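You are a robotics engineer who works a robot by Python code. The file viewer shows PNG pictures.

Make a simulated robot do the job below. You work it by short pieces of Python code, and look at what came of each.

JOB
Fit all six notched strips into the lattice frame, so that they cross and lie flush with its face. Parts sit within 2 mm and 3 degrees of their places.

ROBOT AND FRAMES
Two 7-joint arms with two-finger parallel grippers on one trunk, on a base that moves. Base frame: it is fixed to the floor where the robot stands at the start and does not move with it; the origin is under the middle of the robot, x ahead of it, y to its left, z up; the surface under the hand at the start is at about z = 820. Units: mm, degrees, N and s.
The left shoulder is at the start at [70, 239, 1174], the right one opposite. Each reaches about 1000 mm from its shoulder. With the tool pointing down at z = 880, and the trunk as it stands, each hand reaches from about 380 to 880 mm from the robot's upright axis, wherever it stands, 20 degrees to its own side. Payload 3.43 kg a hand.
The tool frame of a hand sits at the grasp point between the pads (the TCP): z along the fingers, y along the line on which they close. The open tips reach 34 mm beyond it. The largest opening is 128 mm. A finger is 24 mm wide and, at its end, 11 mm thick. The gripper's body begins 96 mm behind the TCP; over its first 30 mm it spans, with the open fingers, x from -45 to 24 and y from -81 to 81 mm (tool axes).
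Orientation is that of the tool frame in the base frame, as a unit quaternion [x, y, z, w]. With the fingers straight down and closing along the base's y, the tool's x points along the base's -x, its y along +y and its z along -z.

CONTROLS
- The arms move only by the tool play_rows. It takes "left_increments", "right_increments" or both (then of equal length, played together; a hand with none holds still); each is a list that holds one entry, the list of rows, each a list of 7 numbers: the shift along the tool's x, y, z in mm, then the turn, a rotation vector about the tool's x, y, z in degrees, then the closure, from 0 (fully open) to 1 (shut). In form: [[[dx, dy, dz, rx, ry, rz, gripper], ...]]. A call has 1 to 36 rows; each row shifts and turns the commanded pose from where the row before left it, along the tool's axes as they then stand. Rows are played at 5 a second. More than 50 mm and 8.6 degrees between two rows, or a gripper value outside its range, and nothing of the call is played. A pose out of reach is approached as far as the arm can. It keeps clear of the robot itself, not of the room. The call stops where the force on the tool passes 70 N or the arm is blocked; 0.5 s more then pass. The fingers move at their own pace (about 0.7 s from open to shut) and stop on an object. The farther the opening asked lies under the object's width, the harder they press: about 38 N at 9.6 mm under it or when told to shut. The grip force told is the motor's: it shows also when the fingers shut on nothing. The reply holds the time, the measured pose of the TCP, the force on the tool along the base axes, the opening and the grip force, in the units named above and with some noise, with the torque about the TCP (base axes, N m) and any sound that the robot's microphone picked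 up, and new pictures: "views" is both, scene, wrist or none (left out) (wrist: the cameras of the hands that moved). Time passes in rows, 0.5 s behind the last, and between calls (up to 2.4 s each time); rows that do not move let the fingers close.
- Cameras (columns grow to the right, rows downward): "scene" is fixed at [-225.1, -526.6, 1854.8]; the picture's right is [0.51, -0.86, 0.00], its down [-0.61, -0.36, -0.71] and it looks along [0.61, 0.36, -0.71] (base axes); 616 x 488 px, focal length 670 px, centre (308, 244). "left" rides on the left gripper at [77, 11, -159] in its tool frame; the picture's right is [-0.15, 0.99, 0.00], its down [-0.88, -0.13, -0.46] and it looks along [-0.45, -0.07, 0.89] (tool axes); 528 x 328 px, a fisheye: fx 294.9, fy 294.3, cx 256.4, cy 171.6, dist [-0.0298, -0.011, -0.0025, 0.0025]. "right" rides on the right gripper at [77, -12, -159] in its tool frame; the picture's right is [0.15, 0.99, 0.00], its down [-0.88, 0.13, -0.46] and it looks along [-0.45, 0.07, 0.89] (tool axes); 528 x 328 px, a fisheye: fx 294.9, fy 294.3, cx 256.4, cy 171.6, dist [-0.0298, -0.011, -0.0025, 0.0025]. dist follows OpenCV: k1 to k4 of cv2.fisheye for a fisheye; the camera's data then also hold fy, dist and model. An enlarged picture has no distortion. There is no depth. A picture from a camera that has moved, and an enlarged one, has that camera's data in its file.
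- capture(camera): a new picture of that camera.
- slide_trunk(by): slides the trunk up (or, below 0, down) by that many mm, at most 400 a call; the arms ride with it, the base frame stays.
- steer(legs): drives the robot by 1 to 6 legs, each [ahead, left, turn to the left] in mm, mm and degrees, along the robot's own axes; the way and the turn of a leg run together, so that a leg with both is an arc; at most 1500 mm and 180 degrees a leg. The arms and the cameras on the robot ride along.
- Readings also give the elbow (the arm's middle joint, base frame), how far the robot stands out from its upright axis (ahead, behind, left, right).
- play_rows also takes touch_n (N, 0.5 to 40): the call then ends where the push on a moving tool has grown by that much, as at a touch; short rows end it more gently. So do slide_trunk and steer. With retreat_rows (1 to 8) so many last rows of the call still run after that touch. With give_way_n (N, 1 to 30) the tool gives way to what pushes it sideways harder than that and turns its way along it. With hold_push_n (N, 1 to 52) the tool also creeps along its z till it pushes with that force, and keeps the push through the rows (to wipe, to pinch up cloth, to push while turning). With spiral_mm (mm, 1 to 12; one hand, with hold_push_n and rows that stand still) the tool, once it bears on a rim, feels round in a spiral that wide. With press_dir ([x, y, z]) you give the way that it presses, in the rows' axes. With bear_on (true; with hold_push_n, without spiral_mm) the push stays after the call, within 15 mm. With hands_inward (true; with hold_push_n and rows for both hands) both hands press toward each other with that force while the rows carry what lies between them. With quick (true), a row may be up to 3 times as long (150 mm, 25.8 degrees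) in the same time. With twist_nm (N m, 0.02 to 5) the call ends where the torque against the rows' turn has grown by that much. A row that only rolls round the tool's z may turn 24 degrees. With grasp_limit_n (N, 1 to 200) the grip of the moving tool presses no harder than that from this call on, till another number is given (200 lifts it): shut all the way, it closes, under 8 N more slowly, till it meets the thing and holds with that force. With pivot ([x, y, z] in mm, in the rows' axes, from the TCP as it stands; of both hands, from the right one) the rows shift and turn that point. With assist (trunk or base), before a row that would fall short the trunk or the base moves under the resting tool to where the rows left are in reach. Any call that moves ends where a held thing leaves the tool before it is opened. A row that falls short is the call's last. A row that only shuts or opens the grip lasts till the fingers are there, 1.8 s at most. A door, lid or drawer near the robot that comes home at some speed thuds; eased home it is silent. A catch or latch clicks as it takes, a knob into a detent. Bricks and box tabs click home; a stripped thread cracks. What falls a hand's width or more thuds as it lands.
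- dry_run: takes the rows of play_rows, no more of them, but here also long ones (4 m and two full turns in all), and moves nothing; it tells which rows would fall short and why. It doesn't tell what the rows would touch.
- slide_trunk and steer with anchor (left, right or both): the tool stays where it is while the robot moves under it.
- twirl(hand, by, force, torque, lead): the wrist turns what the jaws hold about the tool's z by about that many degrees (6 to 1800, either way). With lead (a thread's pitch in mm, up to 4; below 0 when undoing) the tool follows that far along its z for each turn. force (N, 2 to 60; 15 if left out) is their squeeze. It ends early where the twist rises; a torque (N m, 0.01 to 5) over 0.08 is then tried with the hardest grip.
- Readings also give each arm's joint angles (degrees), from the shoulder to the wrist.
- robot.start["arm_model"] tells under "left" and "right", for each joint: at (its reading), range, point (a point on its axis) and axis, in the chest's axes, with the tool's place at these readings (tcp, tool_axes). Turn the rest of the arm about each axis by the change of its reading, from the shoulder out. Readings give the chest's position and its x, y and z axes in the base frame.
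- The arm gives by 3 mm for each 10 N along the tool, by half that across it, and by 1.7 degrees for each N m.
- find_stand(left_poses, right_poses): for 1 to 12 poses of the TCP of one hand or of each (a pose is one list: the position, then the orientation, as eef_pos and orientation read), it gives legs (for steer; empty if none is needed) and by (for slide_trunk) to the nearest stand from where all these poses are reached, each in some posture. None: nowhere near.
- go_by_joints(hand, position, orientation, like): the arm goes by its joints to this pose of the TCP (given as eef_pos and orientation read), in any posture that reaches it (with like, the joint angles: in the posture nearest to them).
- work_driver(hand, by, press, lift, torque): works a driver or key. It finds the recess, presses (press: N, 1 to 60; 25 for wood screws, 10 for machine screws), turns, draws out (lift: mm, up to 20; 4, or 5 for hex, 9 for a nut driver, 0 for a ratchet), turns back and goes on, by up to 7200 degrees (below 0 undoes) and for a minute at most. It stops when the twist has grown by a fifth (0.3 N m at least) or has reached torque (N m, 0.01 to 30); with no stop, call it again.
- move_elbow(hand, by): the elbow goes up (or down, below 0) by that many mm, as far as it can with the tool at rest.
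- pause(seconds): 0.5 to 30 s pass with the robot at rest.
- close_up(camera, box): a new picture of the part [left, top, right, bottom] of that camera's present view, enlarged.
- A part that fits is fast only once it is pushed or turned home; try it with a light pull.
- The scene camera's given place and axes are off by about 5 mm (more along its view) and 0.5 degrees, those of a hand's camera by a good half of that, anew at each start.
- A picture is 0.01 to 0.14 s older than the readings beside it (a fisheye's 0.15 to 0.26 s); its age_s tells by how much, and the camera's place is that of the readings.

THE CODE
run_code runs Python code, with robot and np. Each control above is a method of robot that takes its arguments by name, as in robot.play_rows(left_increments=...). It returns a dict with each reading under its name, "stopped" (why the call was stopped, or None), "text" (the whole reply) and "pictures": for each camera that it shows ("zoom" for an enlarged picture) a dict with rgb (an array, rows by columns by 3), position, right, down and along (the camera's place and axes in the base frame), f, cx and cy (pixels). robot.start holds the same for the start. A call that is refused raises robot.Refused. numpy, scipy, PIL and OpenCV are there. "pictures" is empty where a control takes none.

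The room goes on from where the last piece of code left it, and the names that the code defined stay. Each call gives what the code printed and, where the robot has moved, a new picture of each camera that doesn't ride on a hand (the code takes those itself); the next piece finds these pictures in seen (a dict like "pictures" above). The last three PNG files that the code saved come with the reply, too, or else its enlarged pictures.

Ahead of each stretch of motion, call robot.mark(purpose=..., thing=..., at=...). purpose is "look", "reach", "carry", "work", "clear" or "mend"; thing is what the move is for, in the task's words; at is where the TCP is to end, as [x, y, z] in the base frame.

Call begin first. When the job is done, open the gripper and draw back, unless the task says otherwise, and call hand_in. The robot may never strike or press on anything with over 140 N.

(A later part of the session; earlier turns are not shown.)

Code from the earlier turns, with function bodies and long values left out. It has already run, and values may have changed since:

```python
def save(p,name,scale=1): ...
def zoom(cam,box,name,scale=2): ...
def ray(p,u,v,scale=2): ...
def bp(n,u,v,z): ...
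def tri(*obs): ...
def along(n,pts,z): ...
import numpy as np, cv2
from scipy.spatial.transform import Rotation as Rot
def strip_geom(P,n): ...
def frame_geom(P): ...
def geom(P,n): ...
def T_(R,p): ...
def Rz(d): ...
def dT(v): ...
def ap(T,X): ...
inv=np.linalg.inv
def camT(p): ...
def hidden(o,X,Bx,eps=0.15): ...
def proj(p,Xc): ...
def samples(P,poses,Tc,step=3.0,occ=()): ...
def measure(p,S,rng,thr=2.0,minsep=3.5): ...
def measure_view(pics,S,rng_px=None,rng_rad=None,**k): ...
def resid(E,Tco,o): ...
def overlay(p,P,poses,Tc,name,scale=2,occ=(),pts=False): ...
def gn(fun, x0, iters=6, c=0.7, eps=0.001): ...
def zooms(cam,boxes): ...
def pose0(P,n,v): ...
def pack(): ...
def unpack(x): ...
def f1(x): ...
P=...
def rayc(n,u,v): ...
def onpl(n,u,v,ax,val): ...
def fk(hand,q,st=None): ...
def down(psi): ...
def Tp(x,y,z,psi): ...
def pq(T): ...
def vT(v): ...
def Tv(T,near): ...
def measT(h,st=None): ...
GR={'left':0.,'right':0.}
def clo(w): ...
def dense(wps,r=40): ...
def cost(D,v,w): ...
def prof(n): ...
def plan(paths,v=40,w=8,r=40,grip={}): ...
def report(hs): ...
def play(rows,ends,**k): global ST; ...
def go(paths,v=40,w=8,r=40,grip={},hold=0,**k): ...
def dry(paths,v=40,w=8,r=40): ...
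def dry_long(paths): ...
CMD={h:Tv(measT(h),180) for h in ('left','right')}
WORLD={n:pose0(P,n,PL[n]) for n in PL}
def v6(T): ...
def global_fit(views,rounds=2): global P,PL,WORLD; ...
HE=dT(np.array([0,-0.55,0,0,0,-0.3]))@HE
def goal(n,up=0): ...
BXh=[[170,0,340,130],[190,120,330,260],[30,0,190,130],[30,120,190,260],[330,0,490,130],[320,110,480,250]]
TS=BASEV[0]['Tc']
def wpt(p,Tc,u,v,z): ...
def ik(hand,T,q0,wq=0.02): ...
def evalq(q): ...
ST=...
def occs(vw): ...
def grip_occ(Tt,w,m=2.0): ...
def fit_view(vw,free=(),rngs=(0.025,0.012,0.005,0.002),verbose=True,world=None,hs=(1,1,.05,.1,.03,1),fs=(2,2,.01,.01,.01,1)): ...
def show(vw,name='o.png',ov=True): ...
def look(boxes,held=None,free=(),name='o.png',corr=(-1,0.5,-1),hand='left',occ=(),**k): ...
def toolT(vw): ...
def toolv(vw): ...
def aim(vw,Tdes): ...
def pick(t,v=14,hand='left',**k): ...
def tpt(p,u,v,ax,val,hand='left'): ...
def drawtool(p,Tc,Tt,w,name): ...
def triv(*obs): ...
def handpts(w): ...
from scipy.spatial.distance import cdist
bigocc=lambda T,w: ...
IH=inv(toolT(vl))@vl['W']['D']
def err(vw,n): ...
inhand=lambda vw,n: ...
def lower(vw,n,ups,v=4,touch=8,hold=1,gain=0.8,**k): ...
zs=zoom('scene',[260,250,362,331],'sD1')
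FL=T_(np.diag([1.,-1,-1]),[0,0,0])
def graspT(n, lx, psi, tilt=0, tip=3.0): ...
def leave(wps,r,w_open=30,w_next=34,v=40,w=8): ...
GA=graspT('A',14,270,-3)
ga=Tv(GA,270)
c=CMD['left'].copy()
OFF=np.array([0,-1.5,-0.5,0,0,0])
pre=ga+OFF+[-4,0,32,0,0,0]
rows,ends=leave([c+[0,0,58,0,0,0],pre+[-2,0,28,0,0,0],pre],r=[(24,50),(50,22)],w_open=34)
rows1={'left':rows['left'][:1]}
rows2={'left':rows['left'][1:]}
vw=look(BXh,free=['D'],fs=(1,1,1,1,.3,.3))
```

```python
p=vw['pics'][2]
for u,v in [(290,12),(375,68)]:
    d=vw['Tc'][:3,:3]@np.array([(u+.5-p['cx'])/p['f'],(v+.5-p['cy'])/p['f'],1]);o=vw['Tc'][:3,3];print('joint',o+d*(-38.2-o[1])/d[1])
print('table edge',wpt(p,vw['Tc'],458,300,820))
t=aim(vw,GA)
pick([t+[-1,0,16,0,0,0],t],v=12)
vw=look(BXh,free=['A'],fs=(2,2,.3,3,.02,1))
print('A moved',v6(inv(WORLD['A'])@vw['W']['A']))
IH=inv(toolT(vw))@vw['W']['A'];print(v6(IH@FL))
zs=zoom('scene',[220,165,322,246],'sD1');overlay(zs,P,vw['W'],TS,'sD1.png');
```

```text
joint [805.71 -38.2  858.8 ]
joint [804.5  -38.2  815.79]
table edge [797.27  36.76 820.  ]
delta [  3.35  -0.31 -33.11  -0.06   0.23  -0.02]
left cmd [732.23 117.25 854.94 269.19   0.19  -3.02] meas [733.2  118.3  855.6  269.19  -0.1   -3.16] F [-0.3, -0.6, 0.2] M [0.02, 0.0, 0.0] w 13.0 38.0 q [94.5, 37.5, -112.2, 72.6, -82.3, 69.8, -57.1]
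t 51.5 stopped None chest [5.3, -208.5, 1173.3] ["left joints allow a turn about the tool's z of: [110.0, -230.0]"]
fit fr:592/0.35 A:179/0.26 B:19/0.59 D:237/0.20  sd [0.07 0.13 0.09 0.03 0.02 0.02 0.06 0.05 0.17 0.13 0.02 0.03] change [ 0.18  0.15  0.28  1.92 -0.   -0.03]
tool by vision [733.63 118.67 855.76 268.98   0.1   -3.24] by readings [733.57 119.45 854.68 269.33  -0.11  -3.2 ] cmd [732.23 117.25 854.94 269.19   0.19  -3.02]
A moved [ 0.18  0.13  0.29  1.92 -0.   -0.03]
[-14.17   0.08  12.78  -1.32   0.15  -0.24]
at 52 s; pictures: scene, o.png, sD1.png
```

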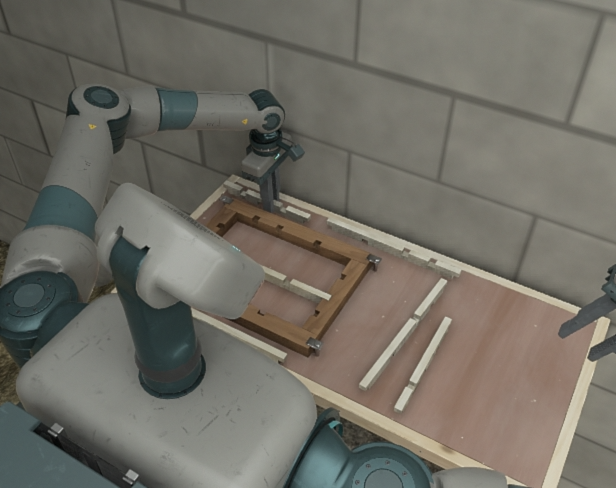

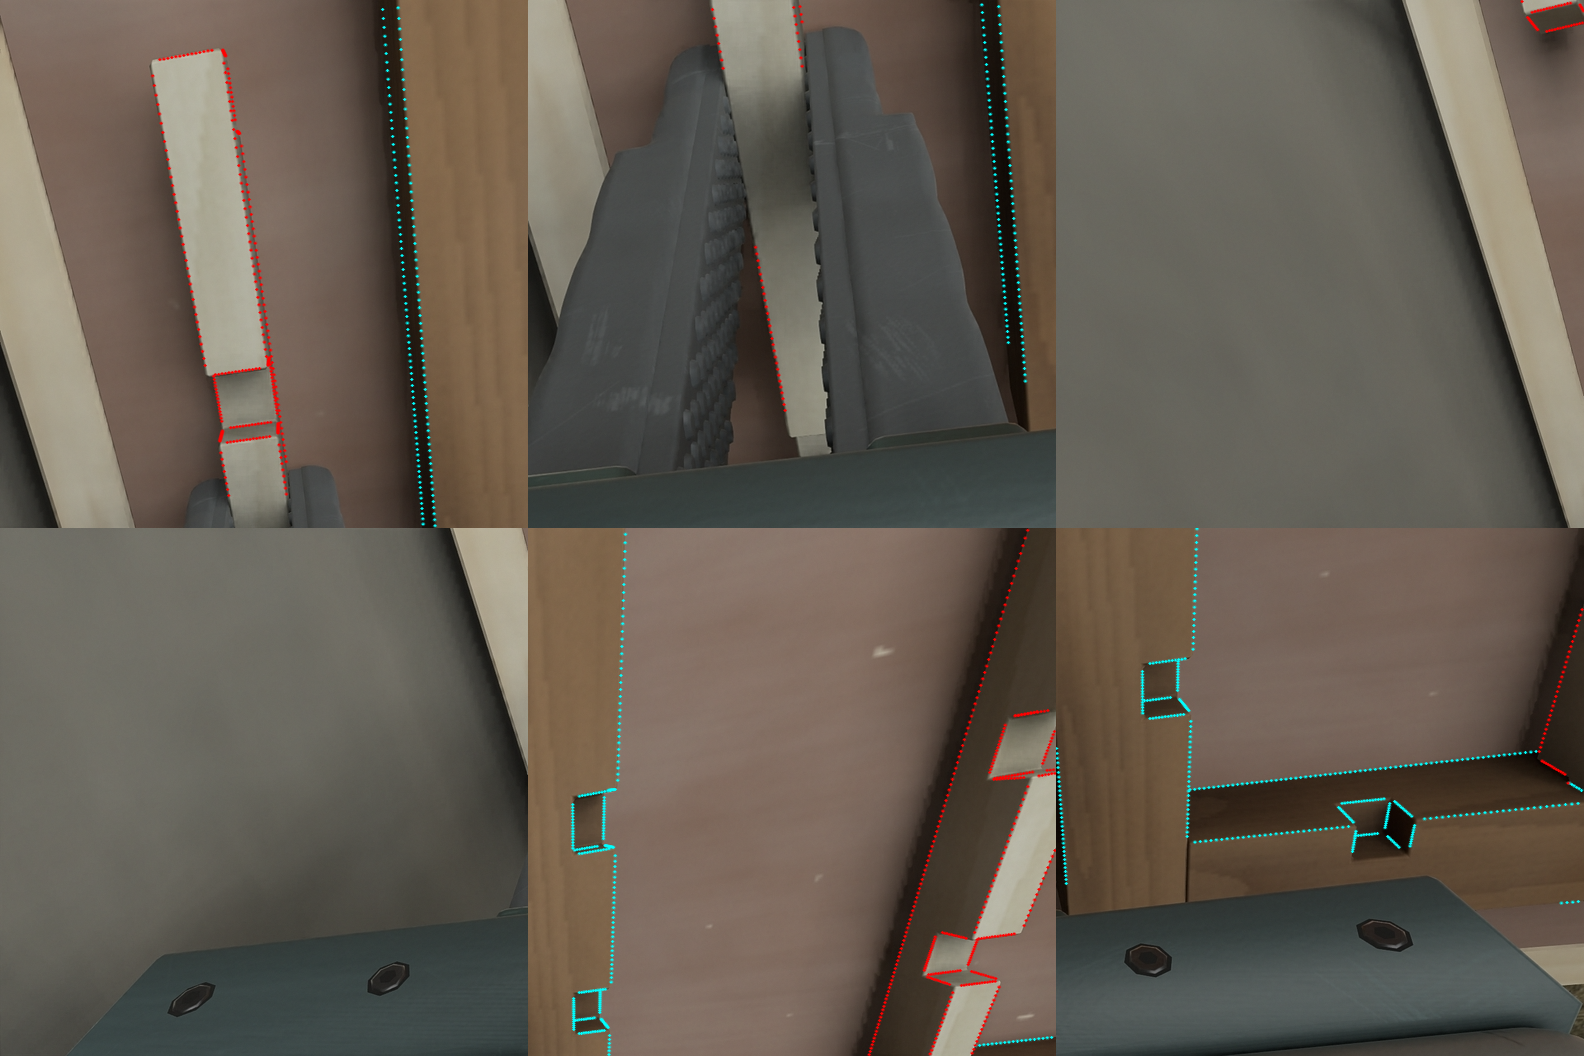

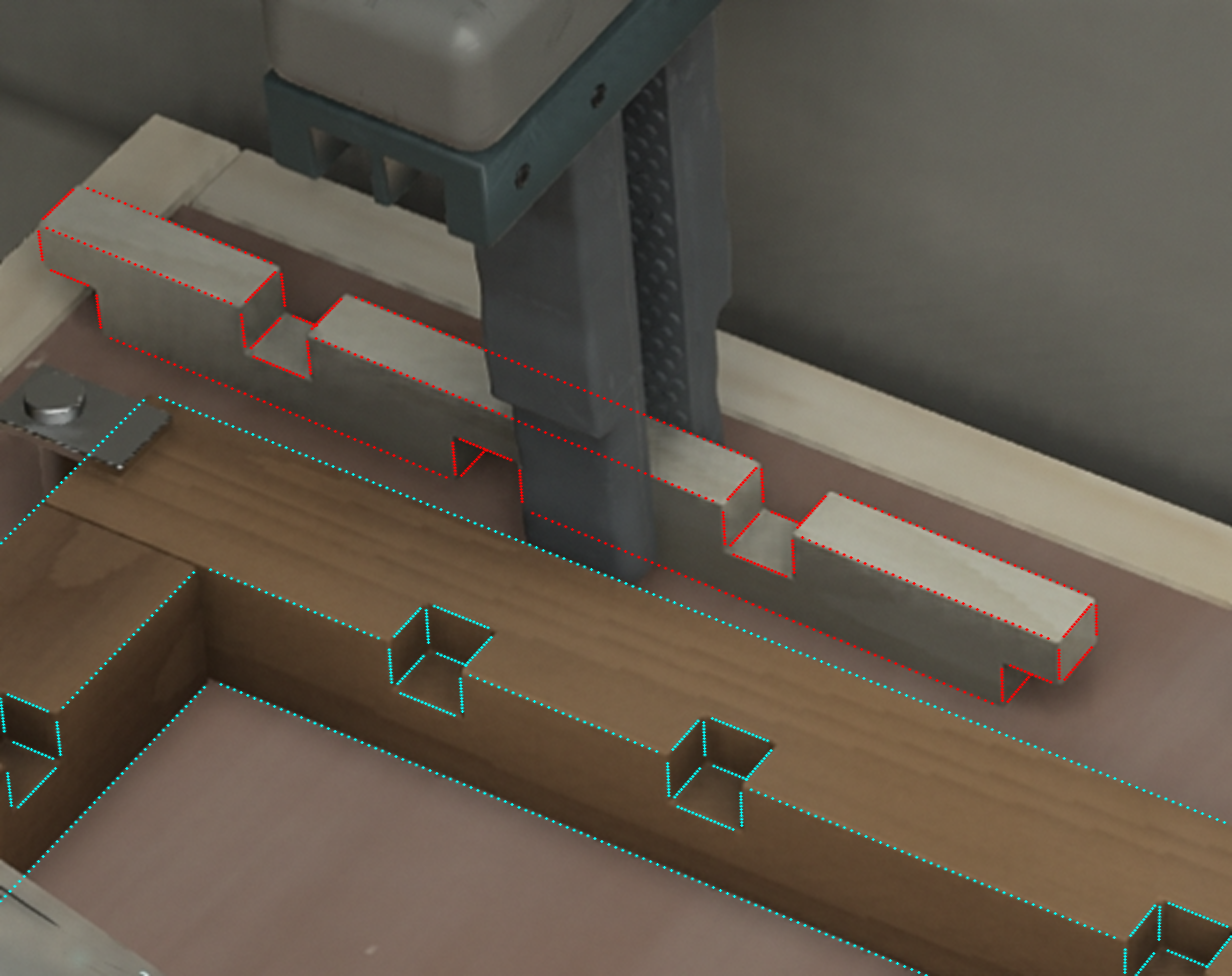

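```python
def square(IH,F=FL):
    x=v6(IH@F);x[3]=-0.2;return dT(x)@F
IH=square(IH)
HPX=np.vstack([handpts(14),[[105,35,-160],[105,-15,-160],[-75,20,-130],[-75,-20,-130]]])
def carry(n,ih,wps,r,v=30,w=6.5):
    rows,tr=plan({'left':wps},r=r,v=v,w=w)
    E=geom(P,n)[0].reshape(-1,3);D_=dense([CMD['left']]+wps,r)
    hx=max(ap(vT(a),HPX)[:,0].max() for a in D_);sx=max(ap(vT(a)@ih,E)[:,0].max() for a in D_)
    S0=ap(vT(D_[0])@ih,E);S1=ap(vT(D_[-1])@ih,E);low=1e9
    for a in D_:
        S=ap(vT(a)@ih,E)
        if np.abs(S-S0)[:,:2].max()>9 and np.abs(S-S1)[:,:2].max()>5: low=min(low,S[:,2].min())
    print('rows',len(rows['left']),'hand x',hx,'strip x',sx,'lowest in transit',low)
    assert hx<798 and sx<785 and low>858
    rows['left']+=[[0,0,0,0,0,0,1.0]]
    txt=robot.dry_run(left_increments=[rows['left']])['text'];assert 'every row' in txt,txt
    play(rows,{'left':tr['left'][-1]});assert not ST['stopped']
c=CMD['left'].copy();hv=Tv(goal('A',28)@inv(IH),360)+OFF
robot.mark(purpose='carry',thing='short strip, into the right short slot of the frame',at=[569,-43,861])
carry('A',IH,[c+[-3,0,60,0,0,0],[660,50,915,303,0,-1],[hv[0],hv[1],913,*hv[3:]],hv],r=[(22,35),40,(40,20)])
vw=look(BXh,held={'A':IH},hs=(1,1,.1,.05,.03,1));e=err(vw,'A')
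zs=zoom('scene',[240,225,360,320],'sD1');overlay(zs,P,{**WORLD,'A':vw['Tc']@vw['held']['A']},TS,'sD1.png');
```

```text
rows 19 hand x 792.6990907248556 strip x 741.9507591401127 lowest in transit 866.6075181058801
left cmd [569.33 -44.61 888.79 360.     0.2    0.15] meas [570.3  -43.   889.5  359.77   0.23   0.11] F [-0.4, 0.1, -0.7] M [-0.02, -0.02, -0.02] w 13.0 37.8 q [105.5, 33.1, -119.1, 108.9, -83.8, 66.7, 71.1]
t 55.8 stopped None chest [4.6, -207.4, 1173.1] ["left joints allow a turn about the tool's z of: [240.0, -110.0]"]
fit fr:1402/0.44 D:487/0.38 A:124/0.21 E:221/0.20 F:22/0.66  sd [0.05 0.08 0.02 0.02 0.01 0.01 0.04 0.03 0.09 0.05 0.03 0.03] change [-0.16 -0.13 -0.01 -0.    0.   -0.12]
tool by vision [568.25 -43.03 890.42 359.49   0.23   0.23] by readings [569.74 -42.48 889.91 359.78   0.3    0.04] cmd [569.33 -44.61 888.79 360.     0.2    0.15]
A err along/across/up [-1.26  0.08 29.13] rot [ 0.02  0.09 -0.63] across at ends [ 1.35 -1.18]
at 56 s; pictures: scene, o.png, sD1.png
```

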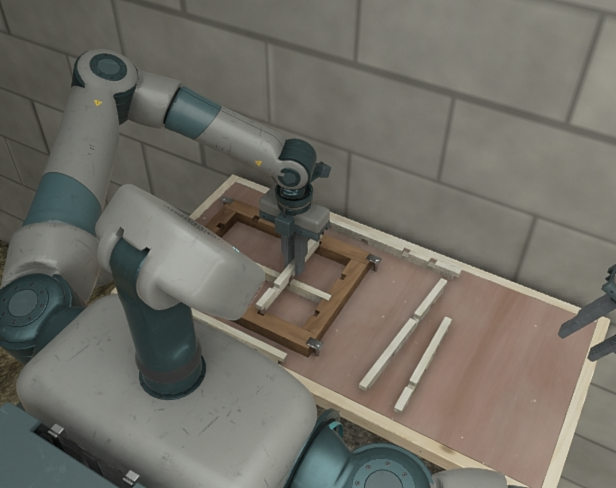

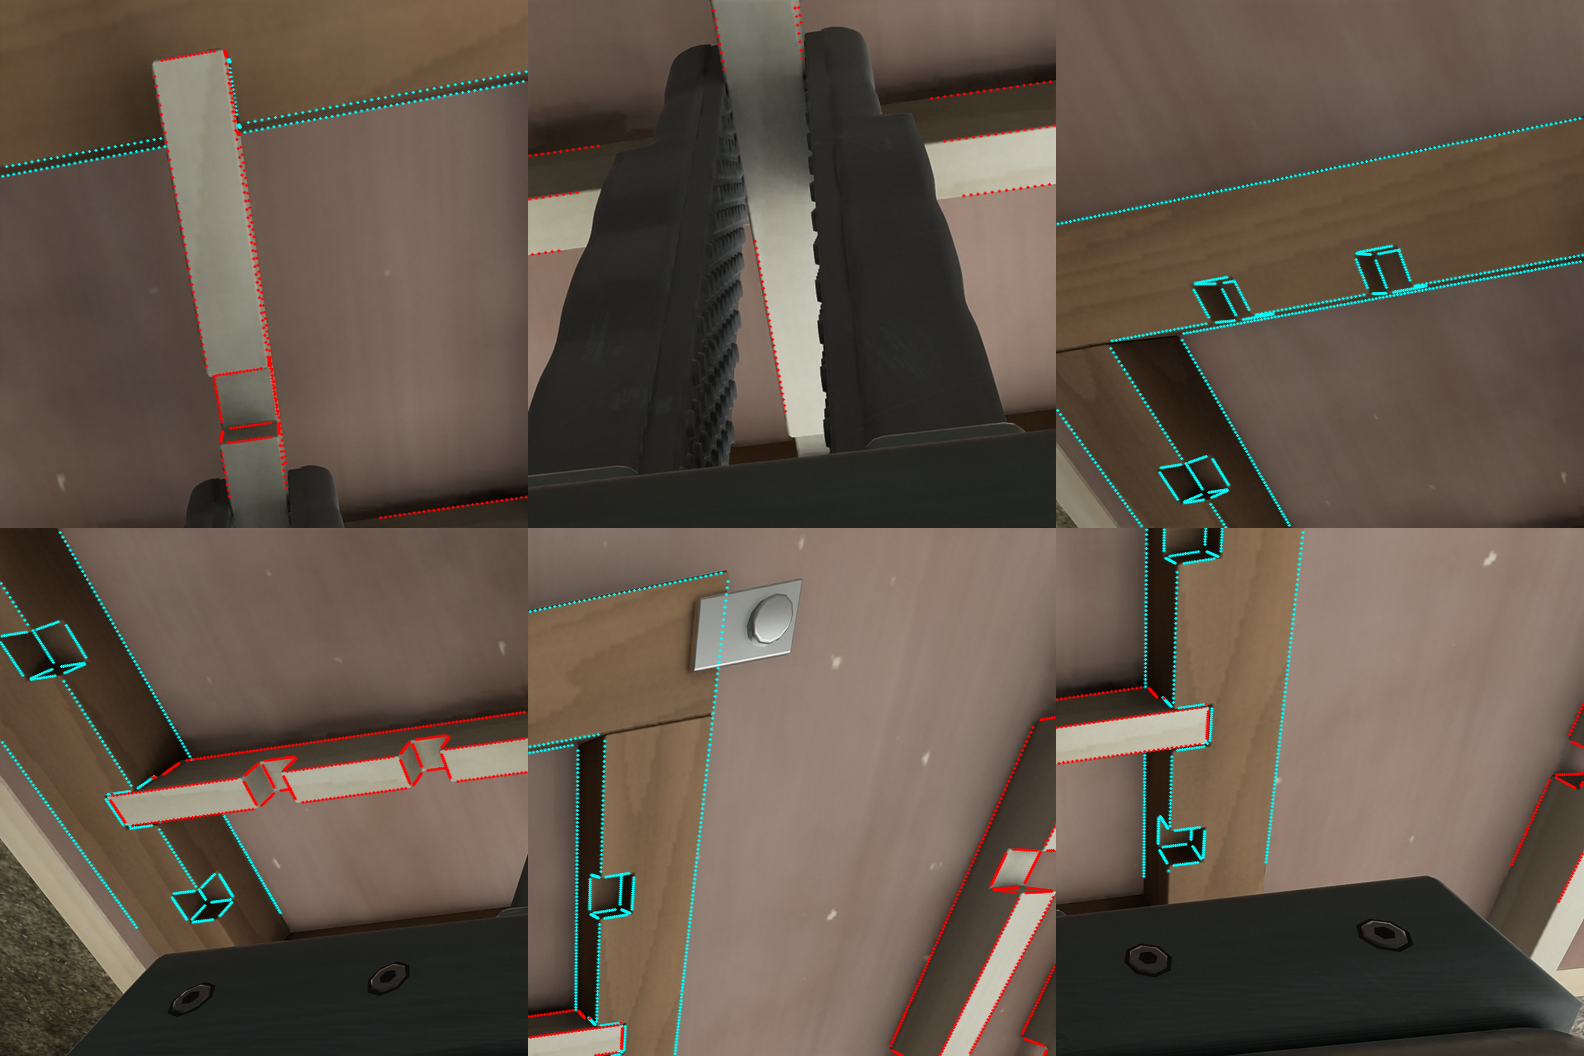

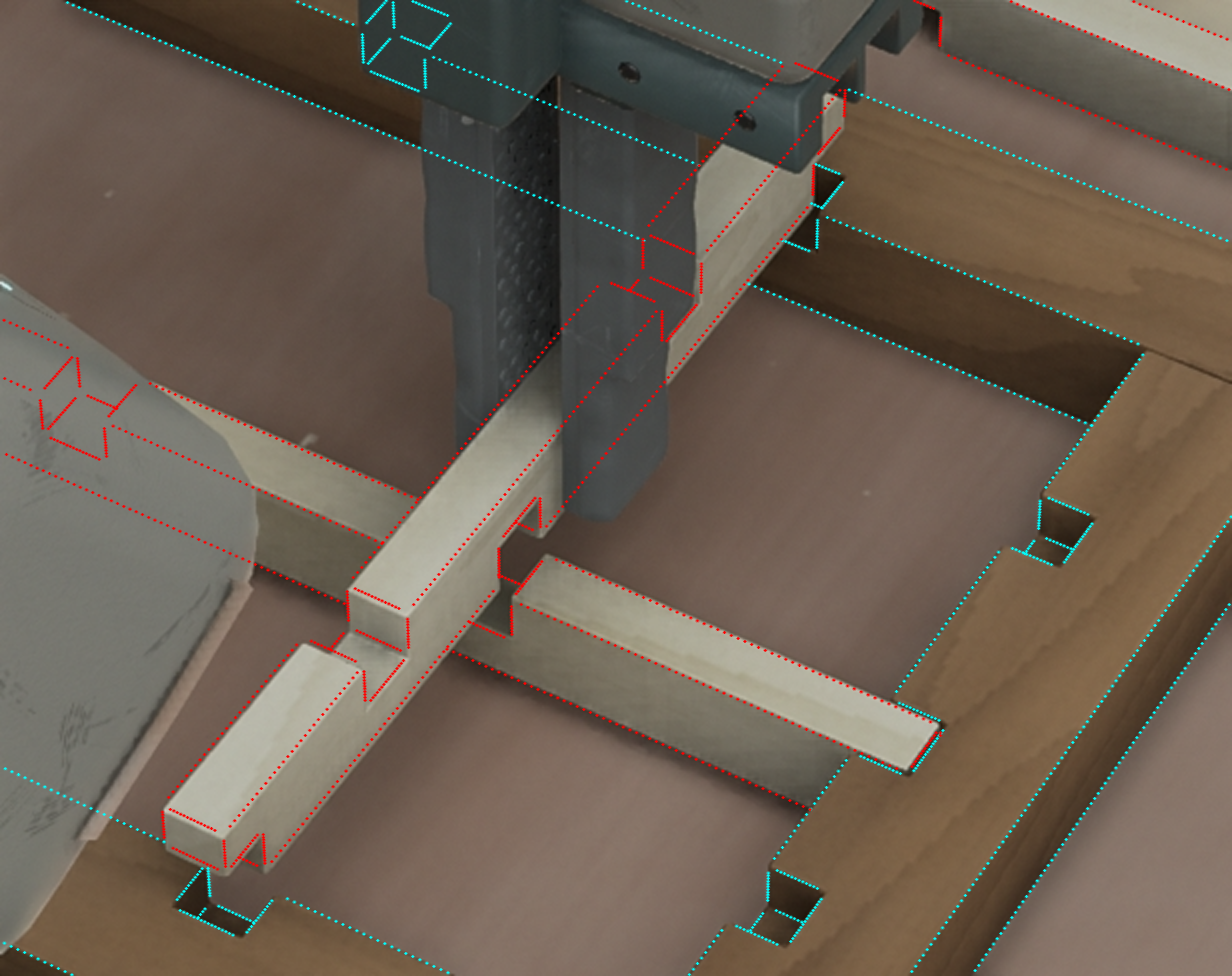

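```python
lower(vw,'A',[27,14.5],gain=0.75)
vw=look(BXh,held={'A':IH},hs=(1,1,.1,.05,.03,1),name='/tmp/o.png');e=err(vw,'A')
zs=zoom('scene',[240,235,350,322],'sD1');overlay(zs,P,{**WORLD,'A':vw['Tc']@vw['held']['A']},TS,'sD1.png');
```

```text
delta [ 1.24  0.09 -2.11  0.63 -0.02 -0.08]
delta [  1.24   0.09 -14.61   0.63  -0.02  -0.08]
left cmd [570.25 -44.54 874.18 360.47   0.18   0.09] meas [571.   -44.1  875.   360.23   0.11   0.11] F [0.0, 0.3, -0.3] M [0.01, -0.01, -0.01] w 13.0 37.9 q [104.0, 32.6, -119.5, 108.2, -85.1, 65.9, 71.8]
t 57.7 stopped None chest [4.5, -207.6, 1173.1] ["left joints allow a turn about the tool's z of: [240.0, -100.0]"]
fit fr:1222/0.46 A:119/0.27 D:459/0.35 E:117/0.27  sd [0.05 0.08 0.02 0.02 0.01 0.01 0.04 0.04 0.09 0.05 0.03 0.03] change [-0.17 -0.12 -0.01 -0.01 -0.   -0.11]
tool by vision [569.61 -44.35 874.3  360.01   0.26   0.23] by readings [572.25 -43.87 875.47 360.25   0.35   0.15] cmd [570.25 -44.54 874.18 360.47   0.18   0.09]
A err along/across/up [ 0.09 -1.36 13.02] rot [ 0.05  0.08 -0.1 ] across at ends [-1.16 -1.56]
at 58 s; pictures: scene, o.png, sD1.png
```

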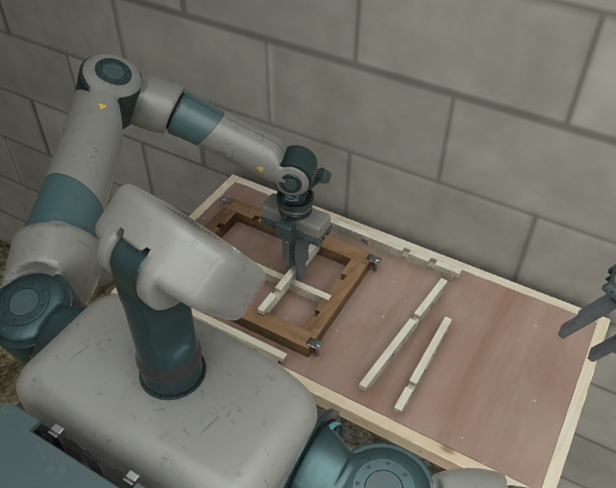

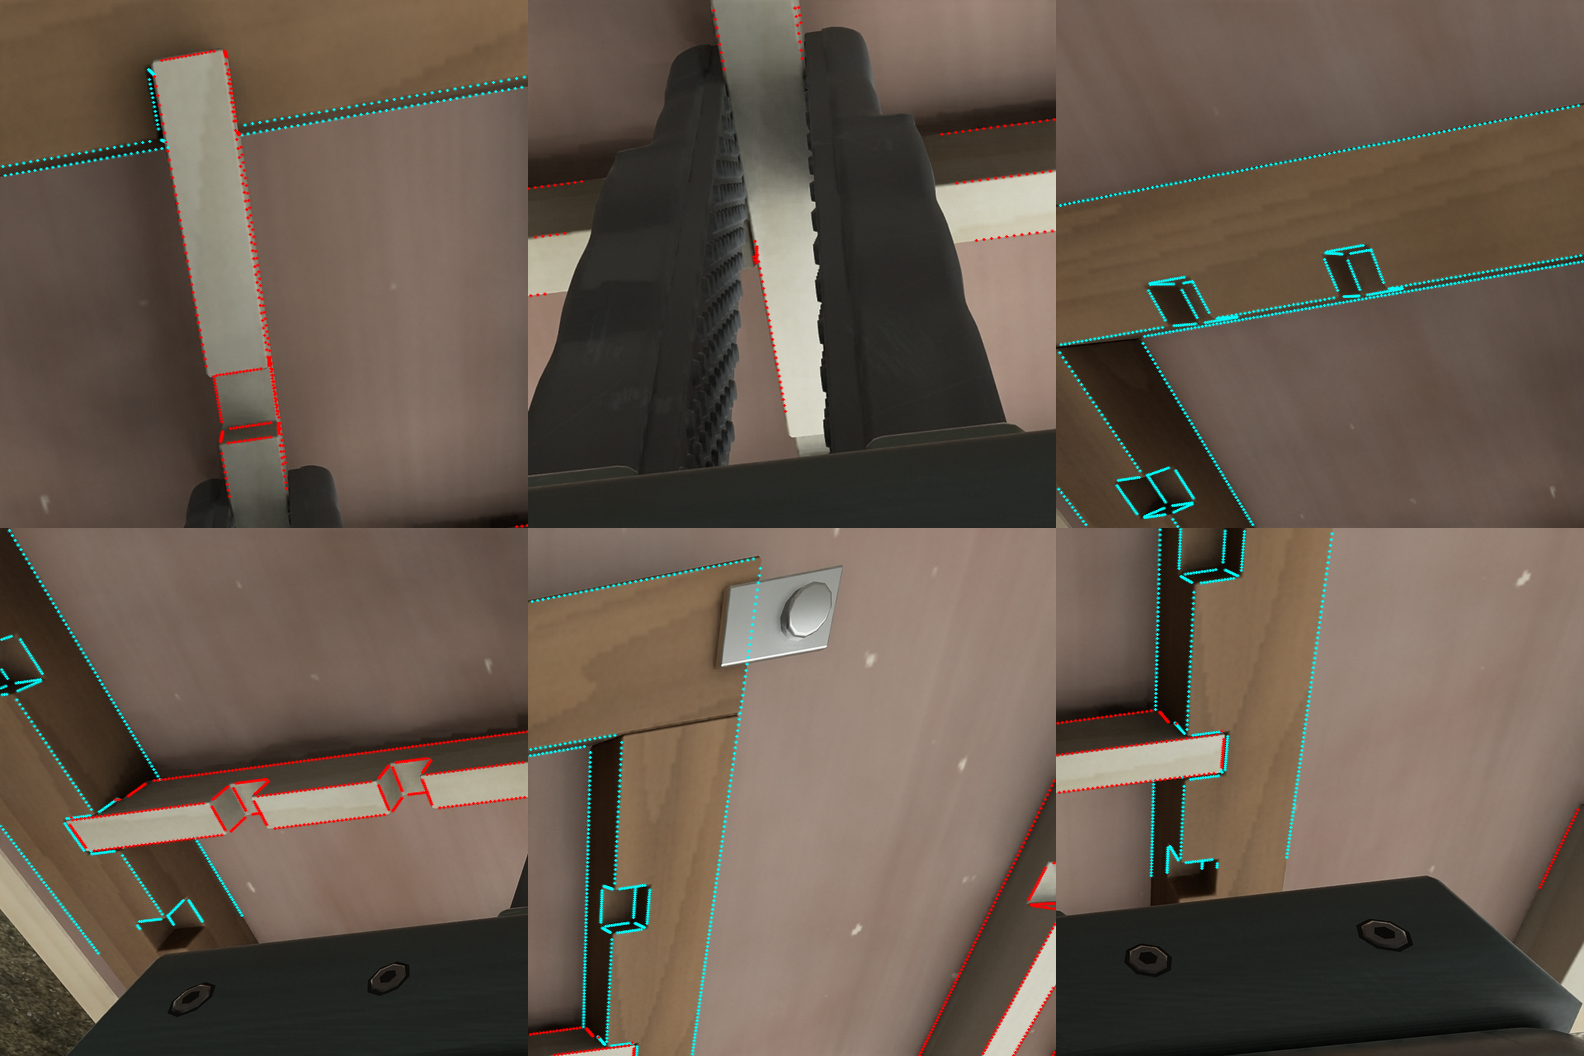

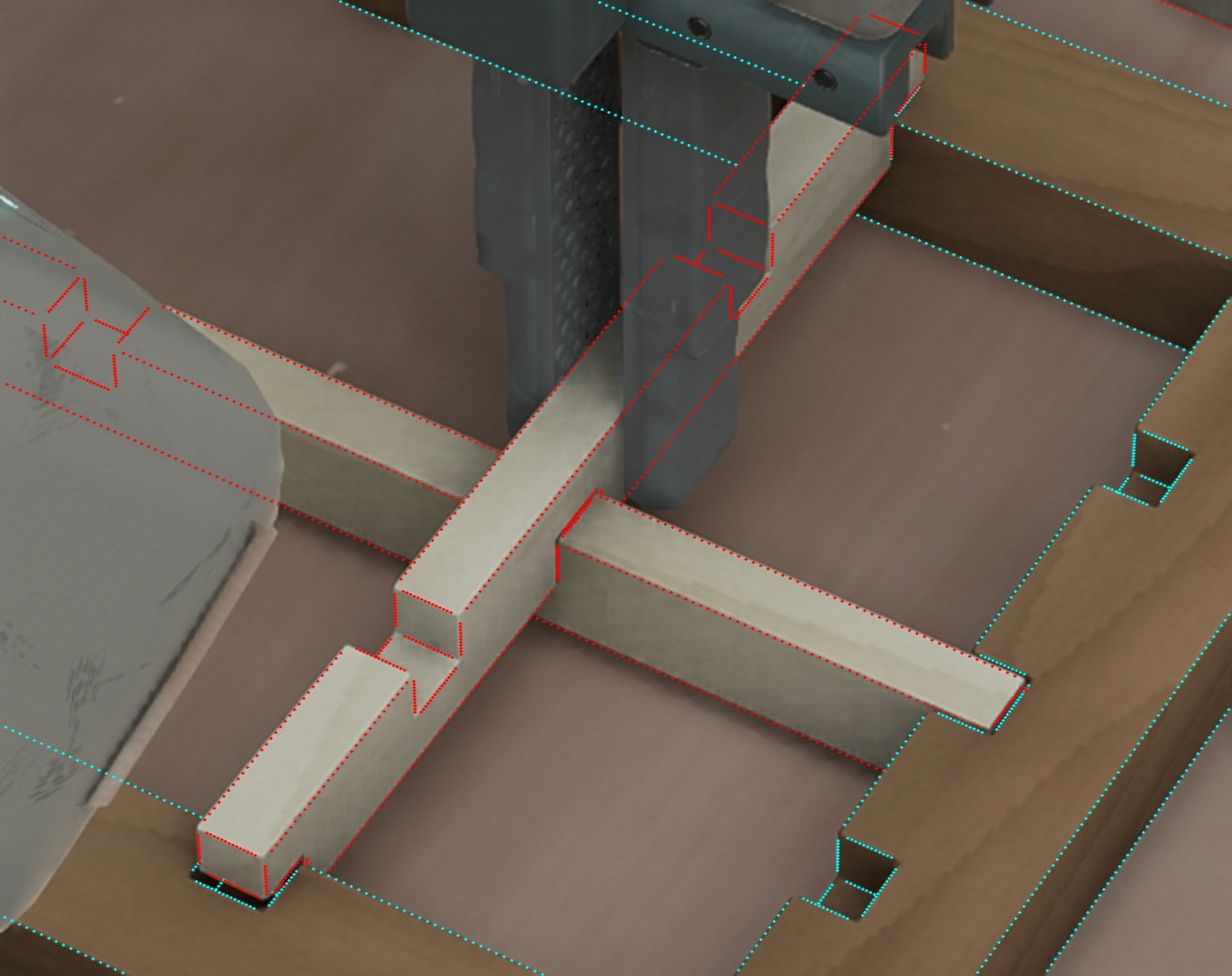

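```python
def rows_from(V,g=1.0,hand='left'):
    T=vT(CMD[hand]);rw=[]
    for x in V:
        T2=vT(x);d=inv(T)@T2;T=T2;rw.append([*map(float,d[:3,3]),*map(float,np.degrees(Rot.from_matrix(d[:3,:3]).as_rotvec())),float(g)])
    return rw
def seat(vw,n,gain=0.85,touch=10,to=-4.5):
    ih=inhand(vw,n);c=CMD['left'].copy();d=aim(vw,goal(n,to)@inv(ih))-c;dz=d[2];d[2]=0;c=c+d*gain
    k=int(np.ceil((-dz-1.5)/2.8));zsq=[-0.3]+list(np.linspace(-1.5,dz,k+1))+[dz,dz]
    V=[c+[0,0,z,0,0,0] for z in zsq]
    return play({'left':rows_from(V)},{'left':V[-1]},touch_n=touch)
robot.mark(purpose='work',thing='short strip: press it home',at=[569,-43,861])
seat(vw,'A')
vw=look(BXh,held={'A':IH},hs=(1,1,.1,.05,.03,1));e=err(vw,'A')
zs=zoom('scene',[240,235,350,322],'sD1')
```

```text
delta [ -0.12   1.39 -17.5    0.1   -0.05  -0.08]
left cmd [571.4  -43.2  862.6  360.23   0.23   0.12] meas [571.4  -43.2  862.6  360.23   0.23   0.12] F [-0.9, 0.0, -0.3] M [-0.02, -0.01, 0.03] w 13.0 38.4 q [103.2, 32.3, -120.6, 107.9, -86.2, 64.5, 72.3]
t 60.3 stopped stopped in row 10 (left hand): the force on the tool changed by as much as was asked; the commanded pose now lies on the row's line, as far along as the tool got chest [5.1, -207.7, 1172.8] ["left joints allow a turn about the tool's z of: [240.0, -100.0]", "stopped in row 10 (left hand): the force on the tool changed by as much as was asked; the commanded pose now lies on the row's line, as far along as the tool got"]
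fit fr:1108/0.41 A:110/0.27 D:464/0.30 E:39/0.84  sd [0.05 0.08 0.02 0.02 0.01 0.01 0.06 0.04 0.1  0.05 0.03 0.03] change [-0.08 -0.12  0.01  0.   -0.   -0.11]
tool by vision [569.95 -42.99 861.02 360.15   0.35  -0.02] by readings [573.84 -42.74 861.88 360.34   0.4   -0.07] cmd [571.4  -43.2  862.6  360.23   0.23   0.12]
A err along/across/up [ 0.59 -0.01 -0.32] rot [ 0.15 -0.18  0.03] across at ends [-0.08  0.06]
at 60 s; pictures: scene, o.png, sD1.png
```

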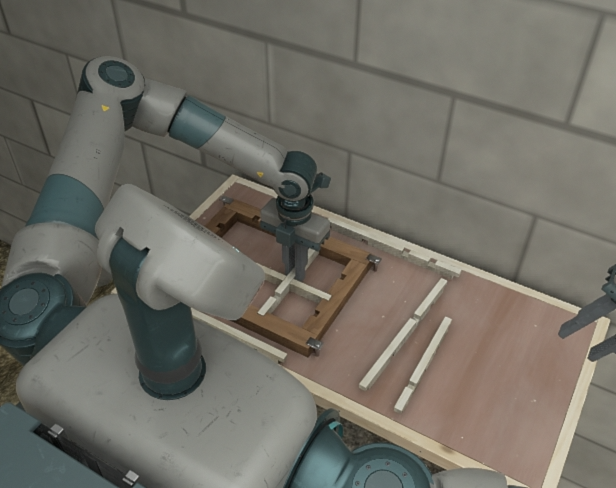

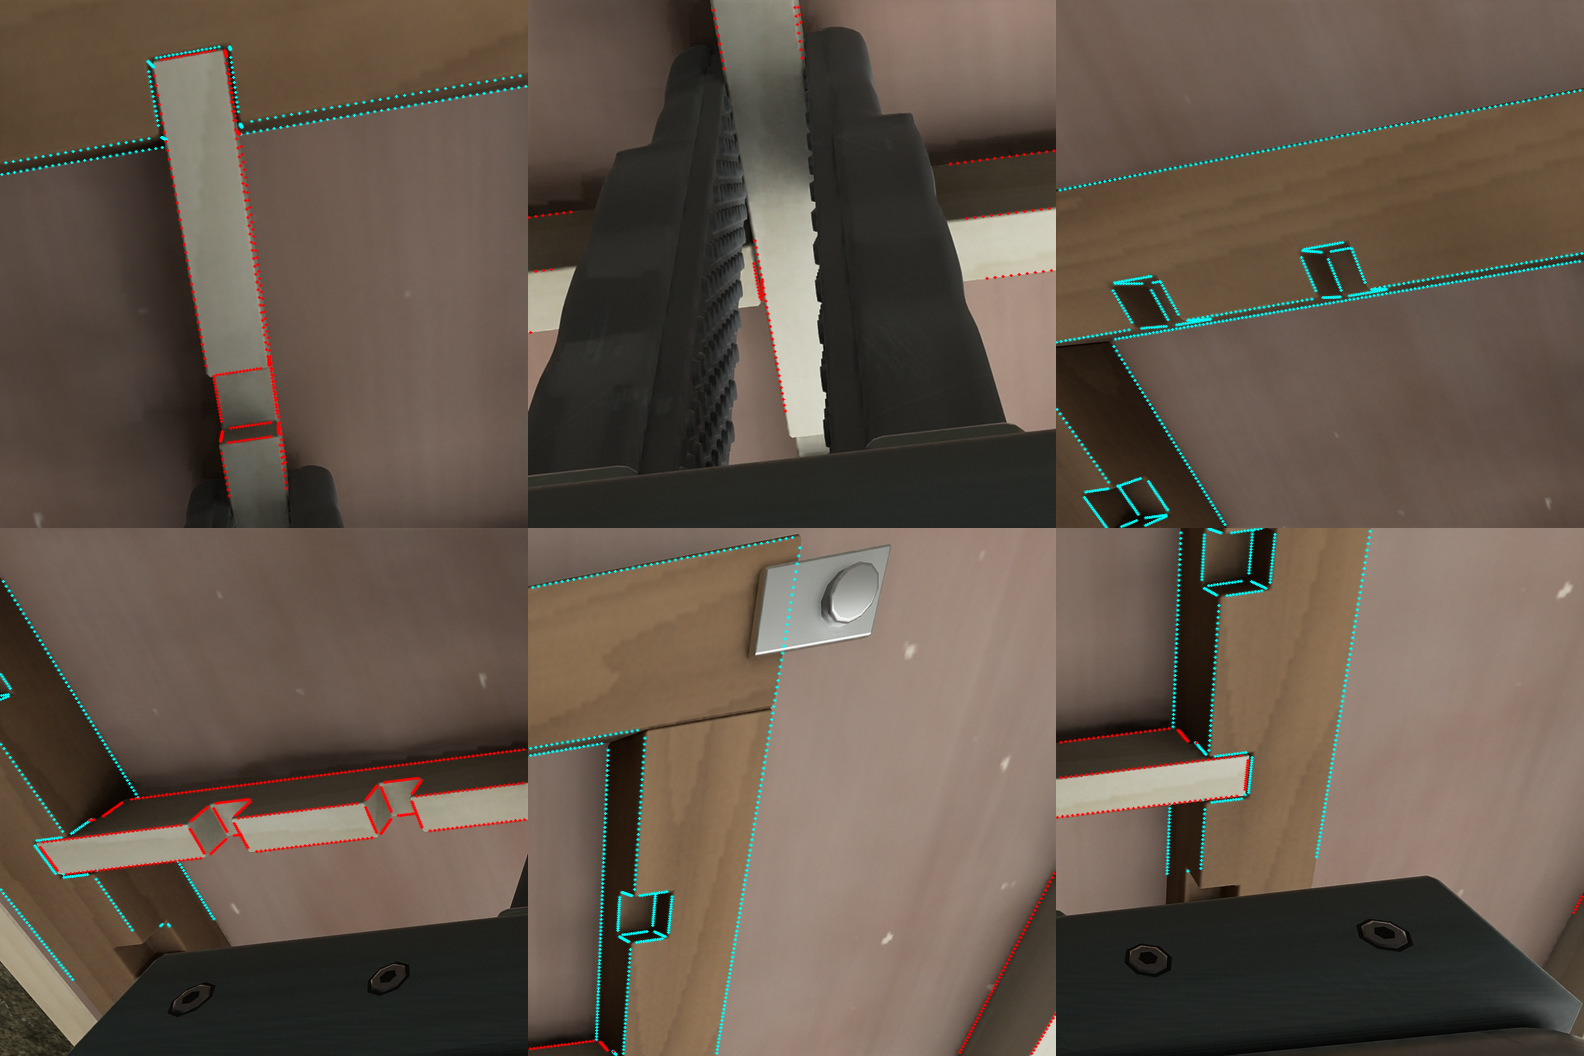

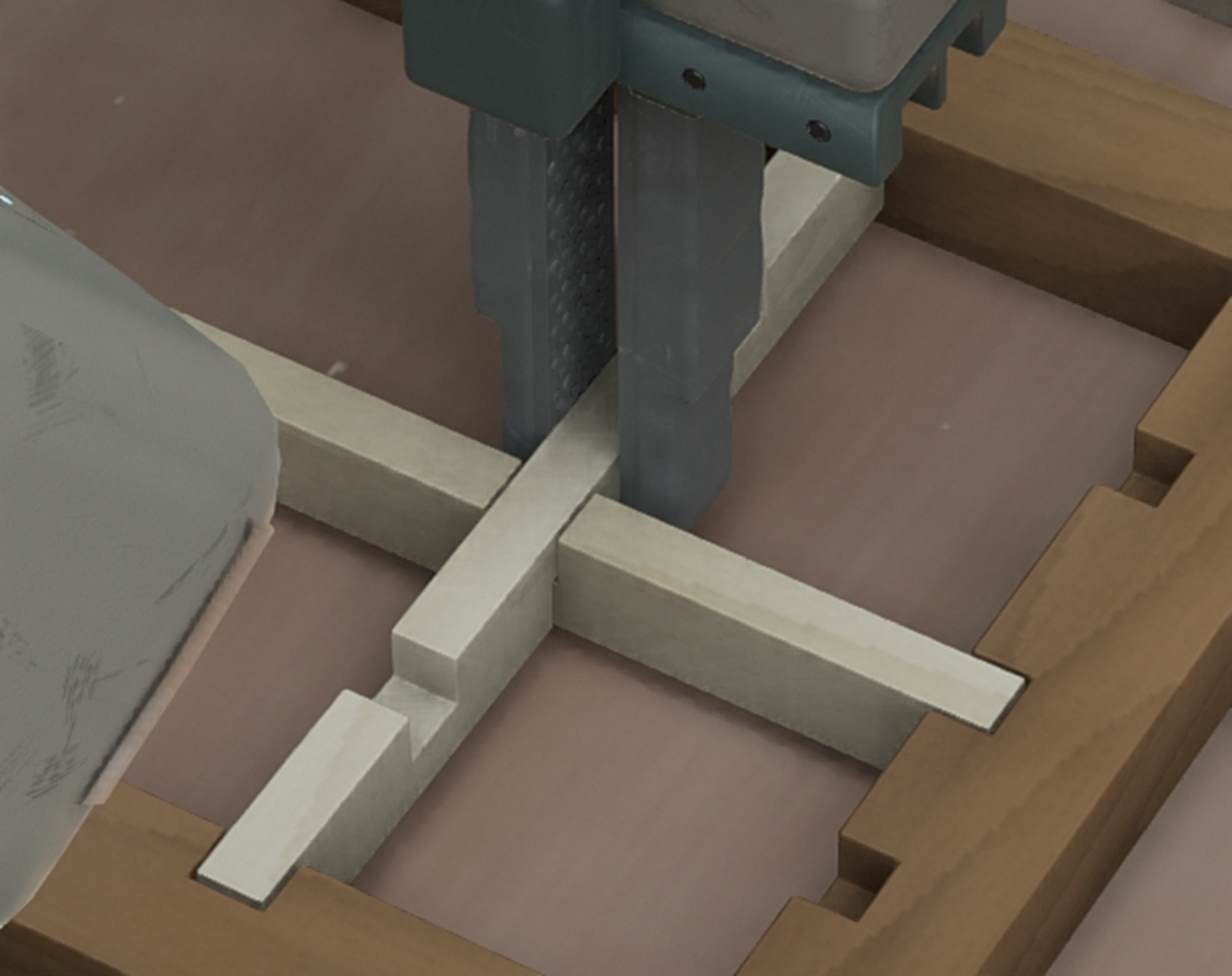

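```python
def settle(n,e): WORLD[n]=goal(n,-0.5)@dT(np.array([e[0],e[1],0,0,0,e[5]]))
settle('A',e)
def leave(prev,nxt,at,wps,r,w_open=34,v=40,w=8):
    c=CMD['left'].copy();g=clo(w_open)
    rows,tr=plan({'left':wps},r=r,v=v,w=w,grip={'left':g});rows['left']+=[[0,0,0,0,0,0,g]]
    hx=max(ap(vT(a),HPX)[:,0].max() for a in dense([c]+wps,r));print('rows',len(rows['left']),'hand x',hx);assert hx<798
    dmin=min(cdist(ap(vT(a),HPX),ap(measT('right'),handpts(45))).min() for a in tr['left']);print('to right hand',dmin);assert dmin>50
    txt=robot.dry_run(left_increments=[rows['left']])['text'];assert 'every row' in txt,txt
    robot.mark(purpose='clear',thing=prev,at=[float(v) for v in c[:3]])
    robot.play_rows(left_increments=[[[0,0,0,0,0,0,g]]])
    robot.mark(purpose='reach',thing=nxt,at=[float(v) for v in at[:3]])
    play(rows,{'left':tr['left'][-1]});assert not ST['stopped']
GB=graspT('B',0,450,-7.5,tip=4);gb=Tv(GB,450);print(gb)
c=CMD['left'].copy();pre=gb+OFF+[-6,-1,32,0,0,0]
leave('short strip','long strip at the far right',gb,[c+[0,0,56,0,0,0],[665,-120,918,418,0,-4],pre+[-4,0,27,0,0,0],pre],r=[(24,40),40,(40,22)])
vw=look(BXh)
```

```text
[ 743.34 -178.56  857.36  449.35   -0.08   -7.5 ]
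rows 16 hand x 789.5180659967793
to right hand 332.66747585270275
left cmd [ 737.34 -181.06  888.86  449.35   -0.08   -7.5 ] meas [ 737.9  -180.9   887.7   449.35   -0.04   -7.46] F [-0.3, -0.2, 0.0] M [0.04, -0.01, 0.02] w 34.2 0.1 q [100.6, 8.0, -119.1, 69.2, -76.0, 64.4, 146.8]
t 64.5 stopped None chest [4.7, -209.7, 1172.8] ["left joints allow a turn about the tool's z of: [320.0, -30.0]"]
fit fr:685/0.44 B:316/0.29 A:181/0.33 D:60/0.24 E:10/0.35  sd [0.09 0.13 0.07 0.03 0.02 0.01] change []
tool by vision [ 737.47 -181.63  887.64  449.23   -0.41   -7.35] by readings [ 738.43 -180.22  888.54  449.51    0.1    -7.34] cmd [ 737.34 -181.06  888.86  449.35   -0.08   -7.5 ]
at 64 s; pictures: scene, o.png
```

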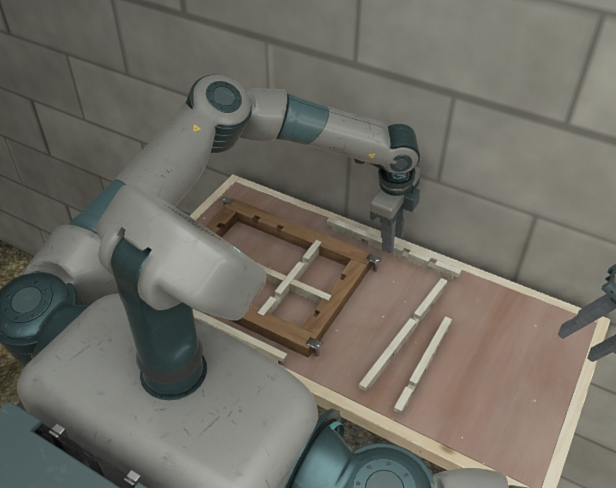

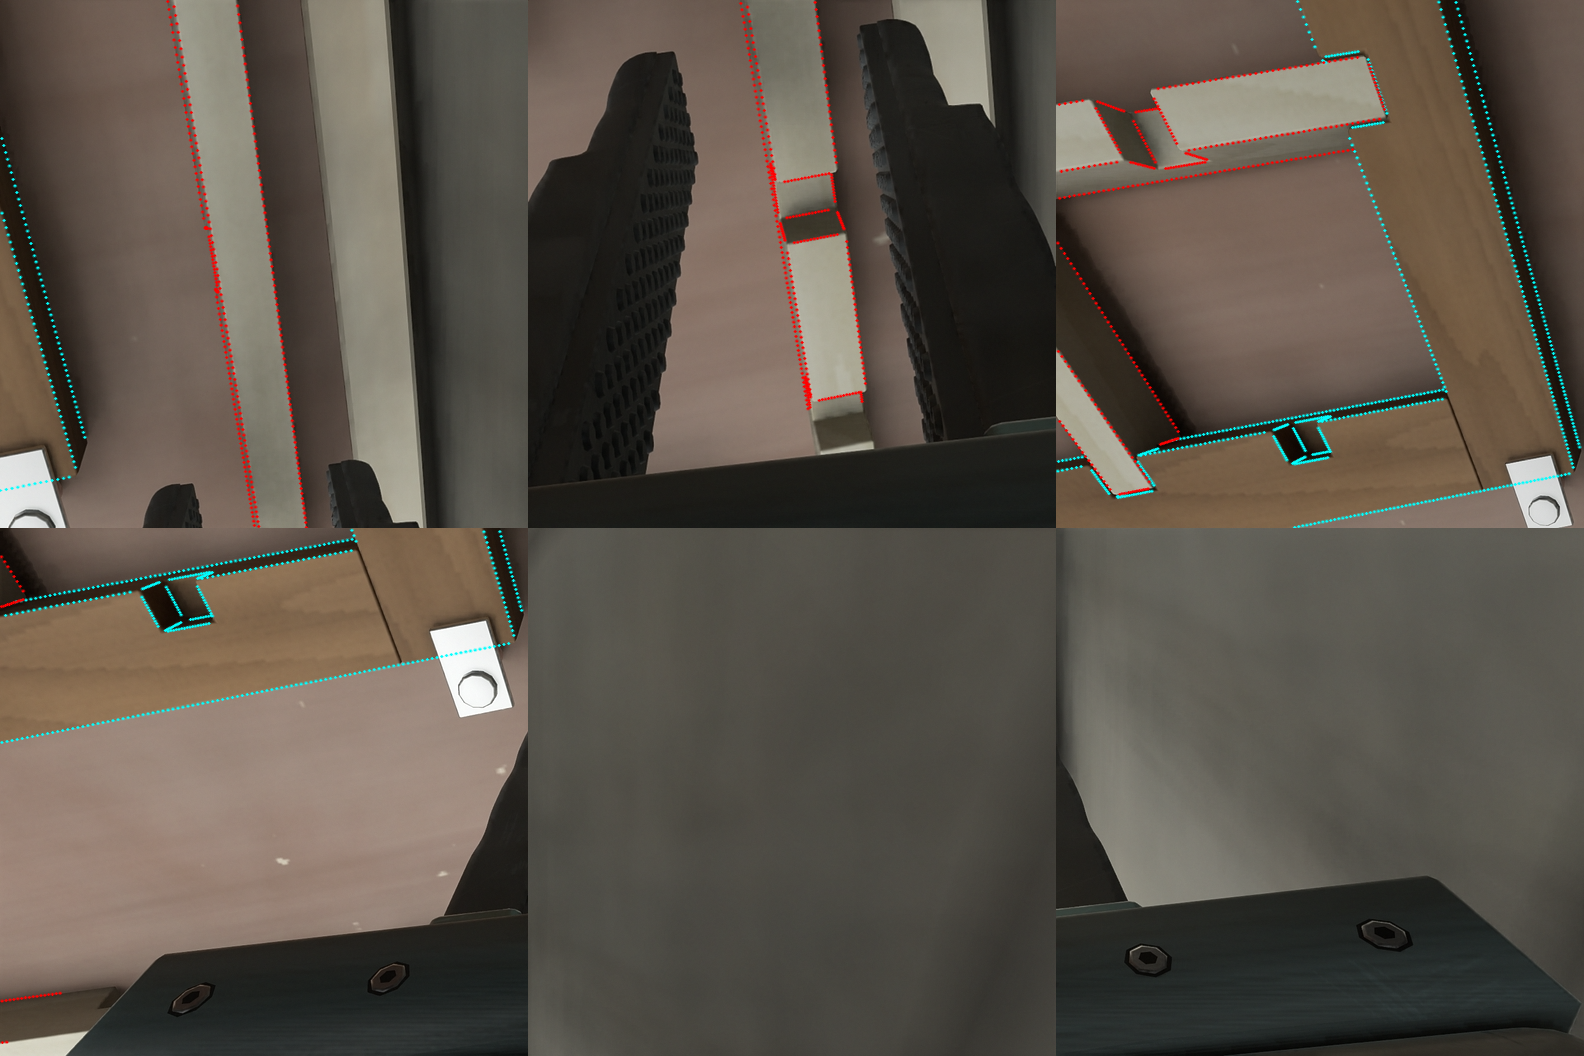

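```python
p=vw['pics'][0]
rim=wpt(p,vw['Tc'],336,300,P['z0']);print('rim foot',rim,[wpt(p,vw['Tc'],345,300,z)[0] for z in (820,824,828)])
assert rim[0]>773.5
t=aim(vw,GB);t[3:]=CMD['left'][3:]+0.5*(t[3:]-CMD['left'][3:])
GR['left']=clo(27)
pick([t+[-3,0,22,0,0,0],t],v=10)
vw=look(BXh[:4],free=['B'],fs=(2,2,1,8,.02,1))
print('B moved',v6(inv(WORLD['B'])@vw['W']['B']))
FL2=T_(np.diag([-1.,1,-1]),[0,0,0])
IH=inv(toolT(vw))@vw['W']['B'];print(v6(IH@FL2))
zs=zoom('scene',[320,190,470,309],'sD1');overlay(zs,P,vw['W'],TS,'sD1.png');
```

```text
rim foot [ 773.83 -135.06  819.59] [np.float64(776.3069454140186), np.float64(775.4767656543216), np.float64(774.6465858946246)]
delta [  5.87   3.08 -30.28   0.12   0.32  -0.15]
left cmd [ 743.21 -177.98  858.58  449.41    0.08   -7.57] meas [ 744.1  -177.6   858.    449.43    0.37   -7.71] F [0.1, 0.8, 0.2] M [-0.02, 0.06, 0.01] w 13.3 38.0 q [98.4, 7.0, -121.3, 67.1, -76.4, 61.8, 146.1]
t 66.8 stopped None chest [5.1, -209.2, 1173.8] ["left joints allow a turn about the tool's z of: [310.0, -30.0]"]
fit fr:587/0.36 B:149/0.31 A:91/0.27 D:6/0.49  sd [0.16 0.21 0.16 0.06 0.06 0.03 0.31 0.08 0.47 0.28 0.02 0.03] change [ 0.58 -3.1  -1.61  8.75 -0.    0.04]
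tool by vision [ 742.16 -178.74  855.67  449.31   -0.13   -7.03] by readings [ 744.26 -178.56  858.25  449.47    0.41   -7.54] cmd [ 743.21 -177.98  858.58  449.41    0.08   -7.57]
B moved [ 0.58 -3.02 -1.61  8.75  0.    0.04]
[-0.37 -0.19 14.61 -1.72  0.05 -0.08]
at 67 s; pictures: scene, o.png, sD1.png
```

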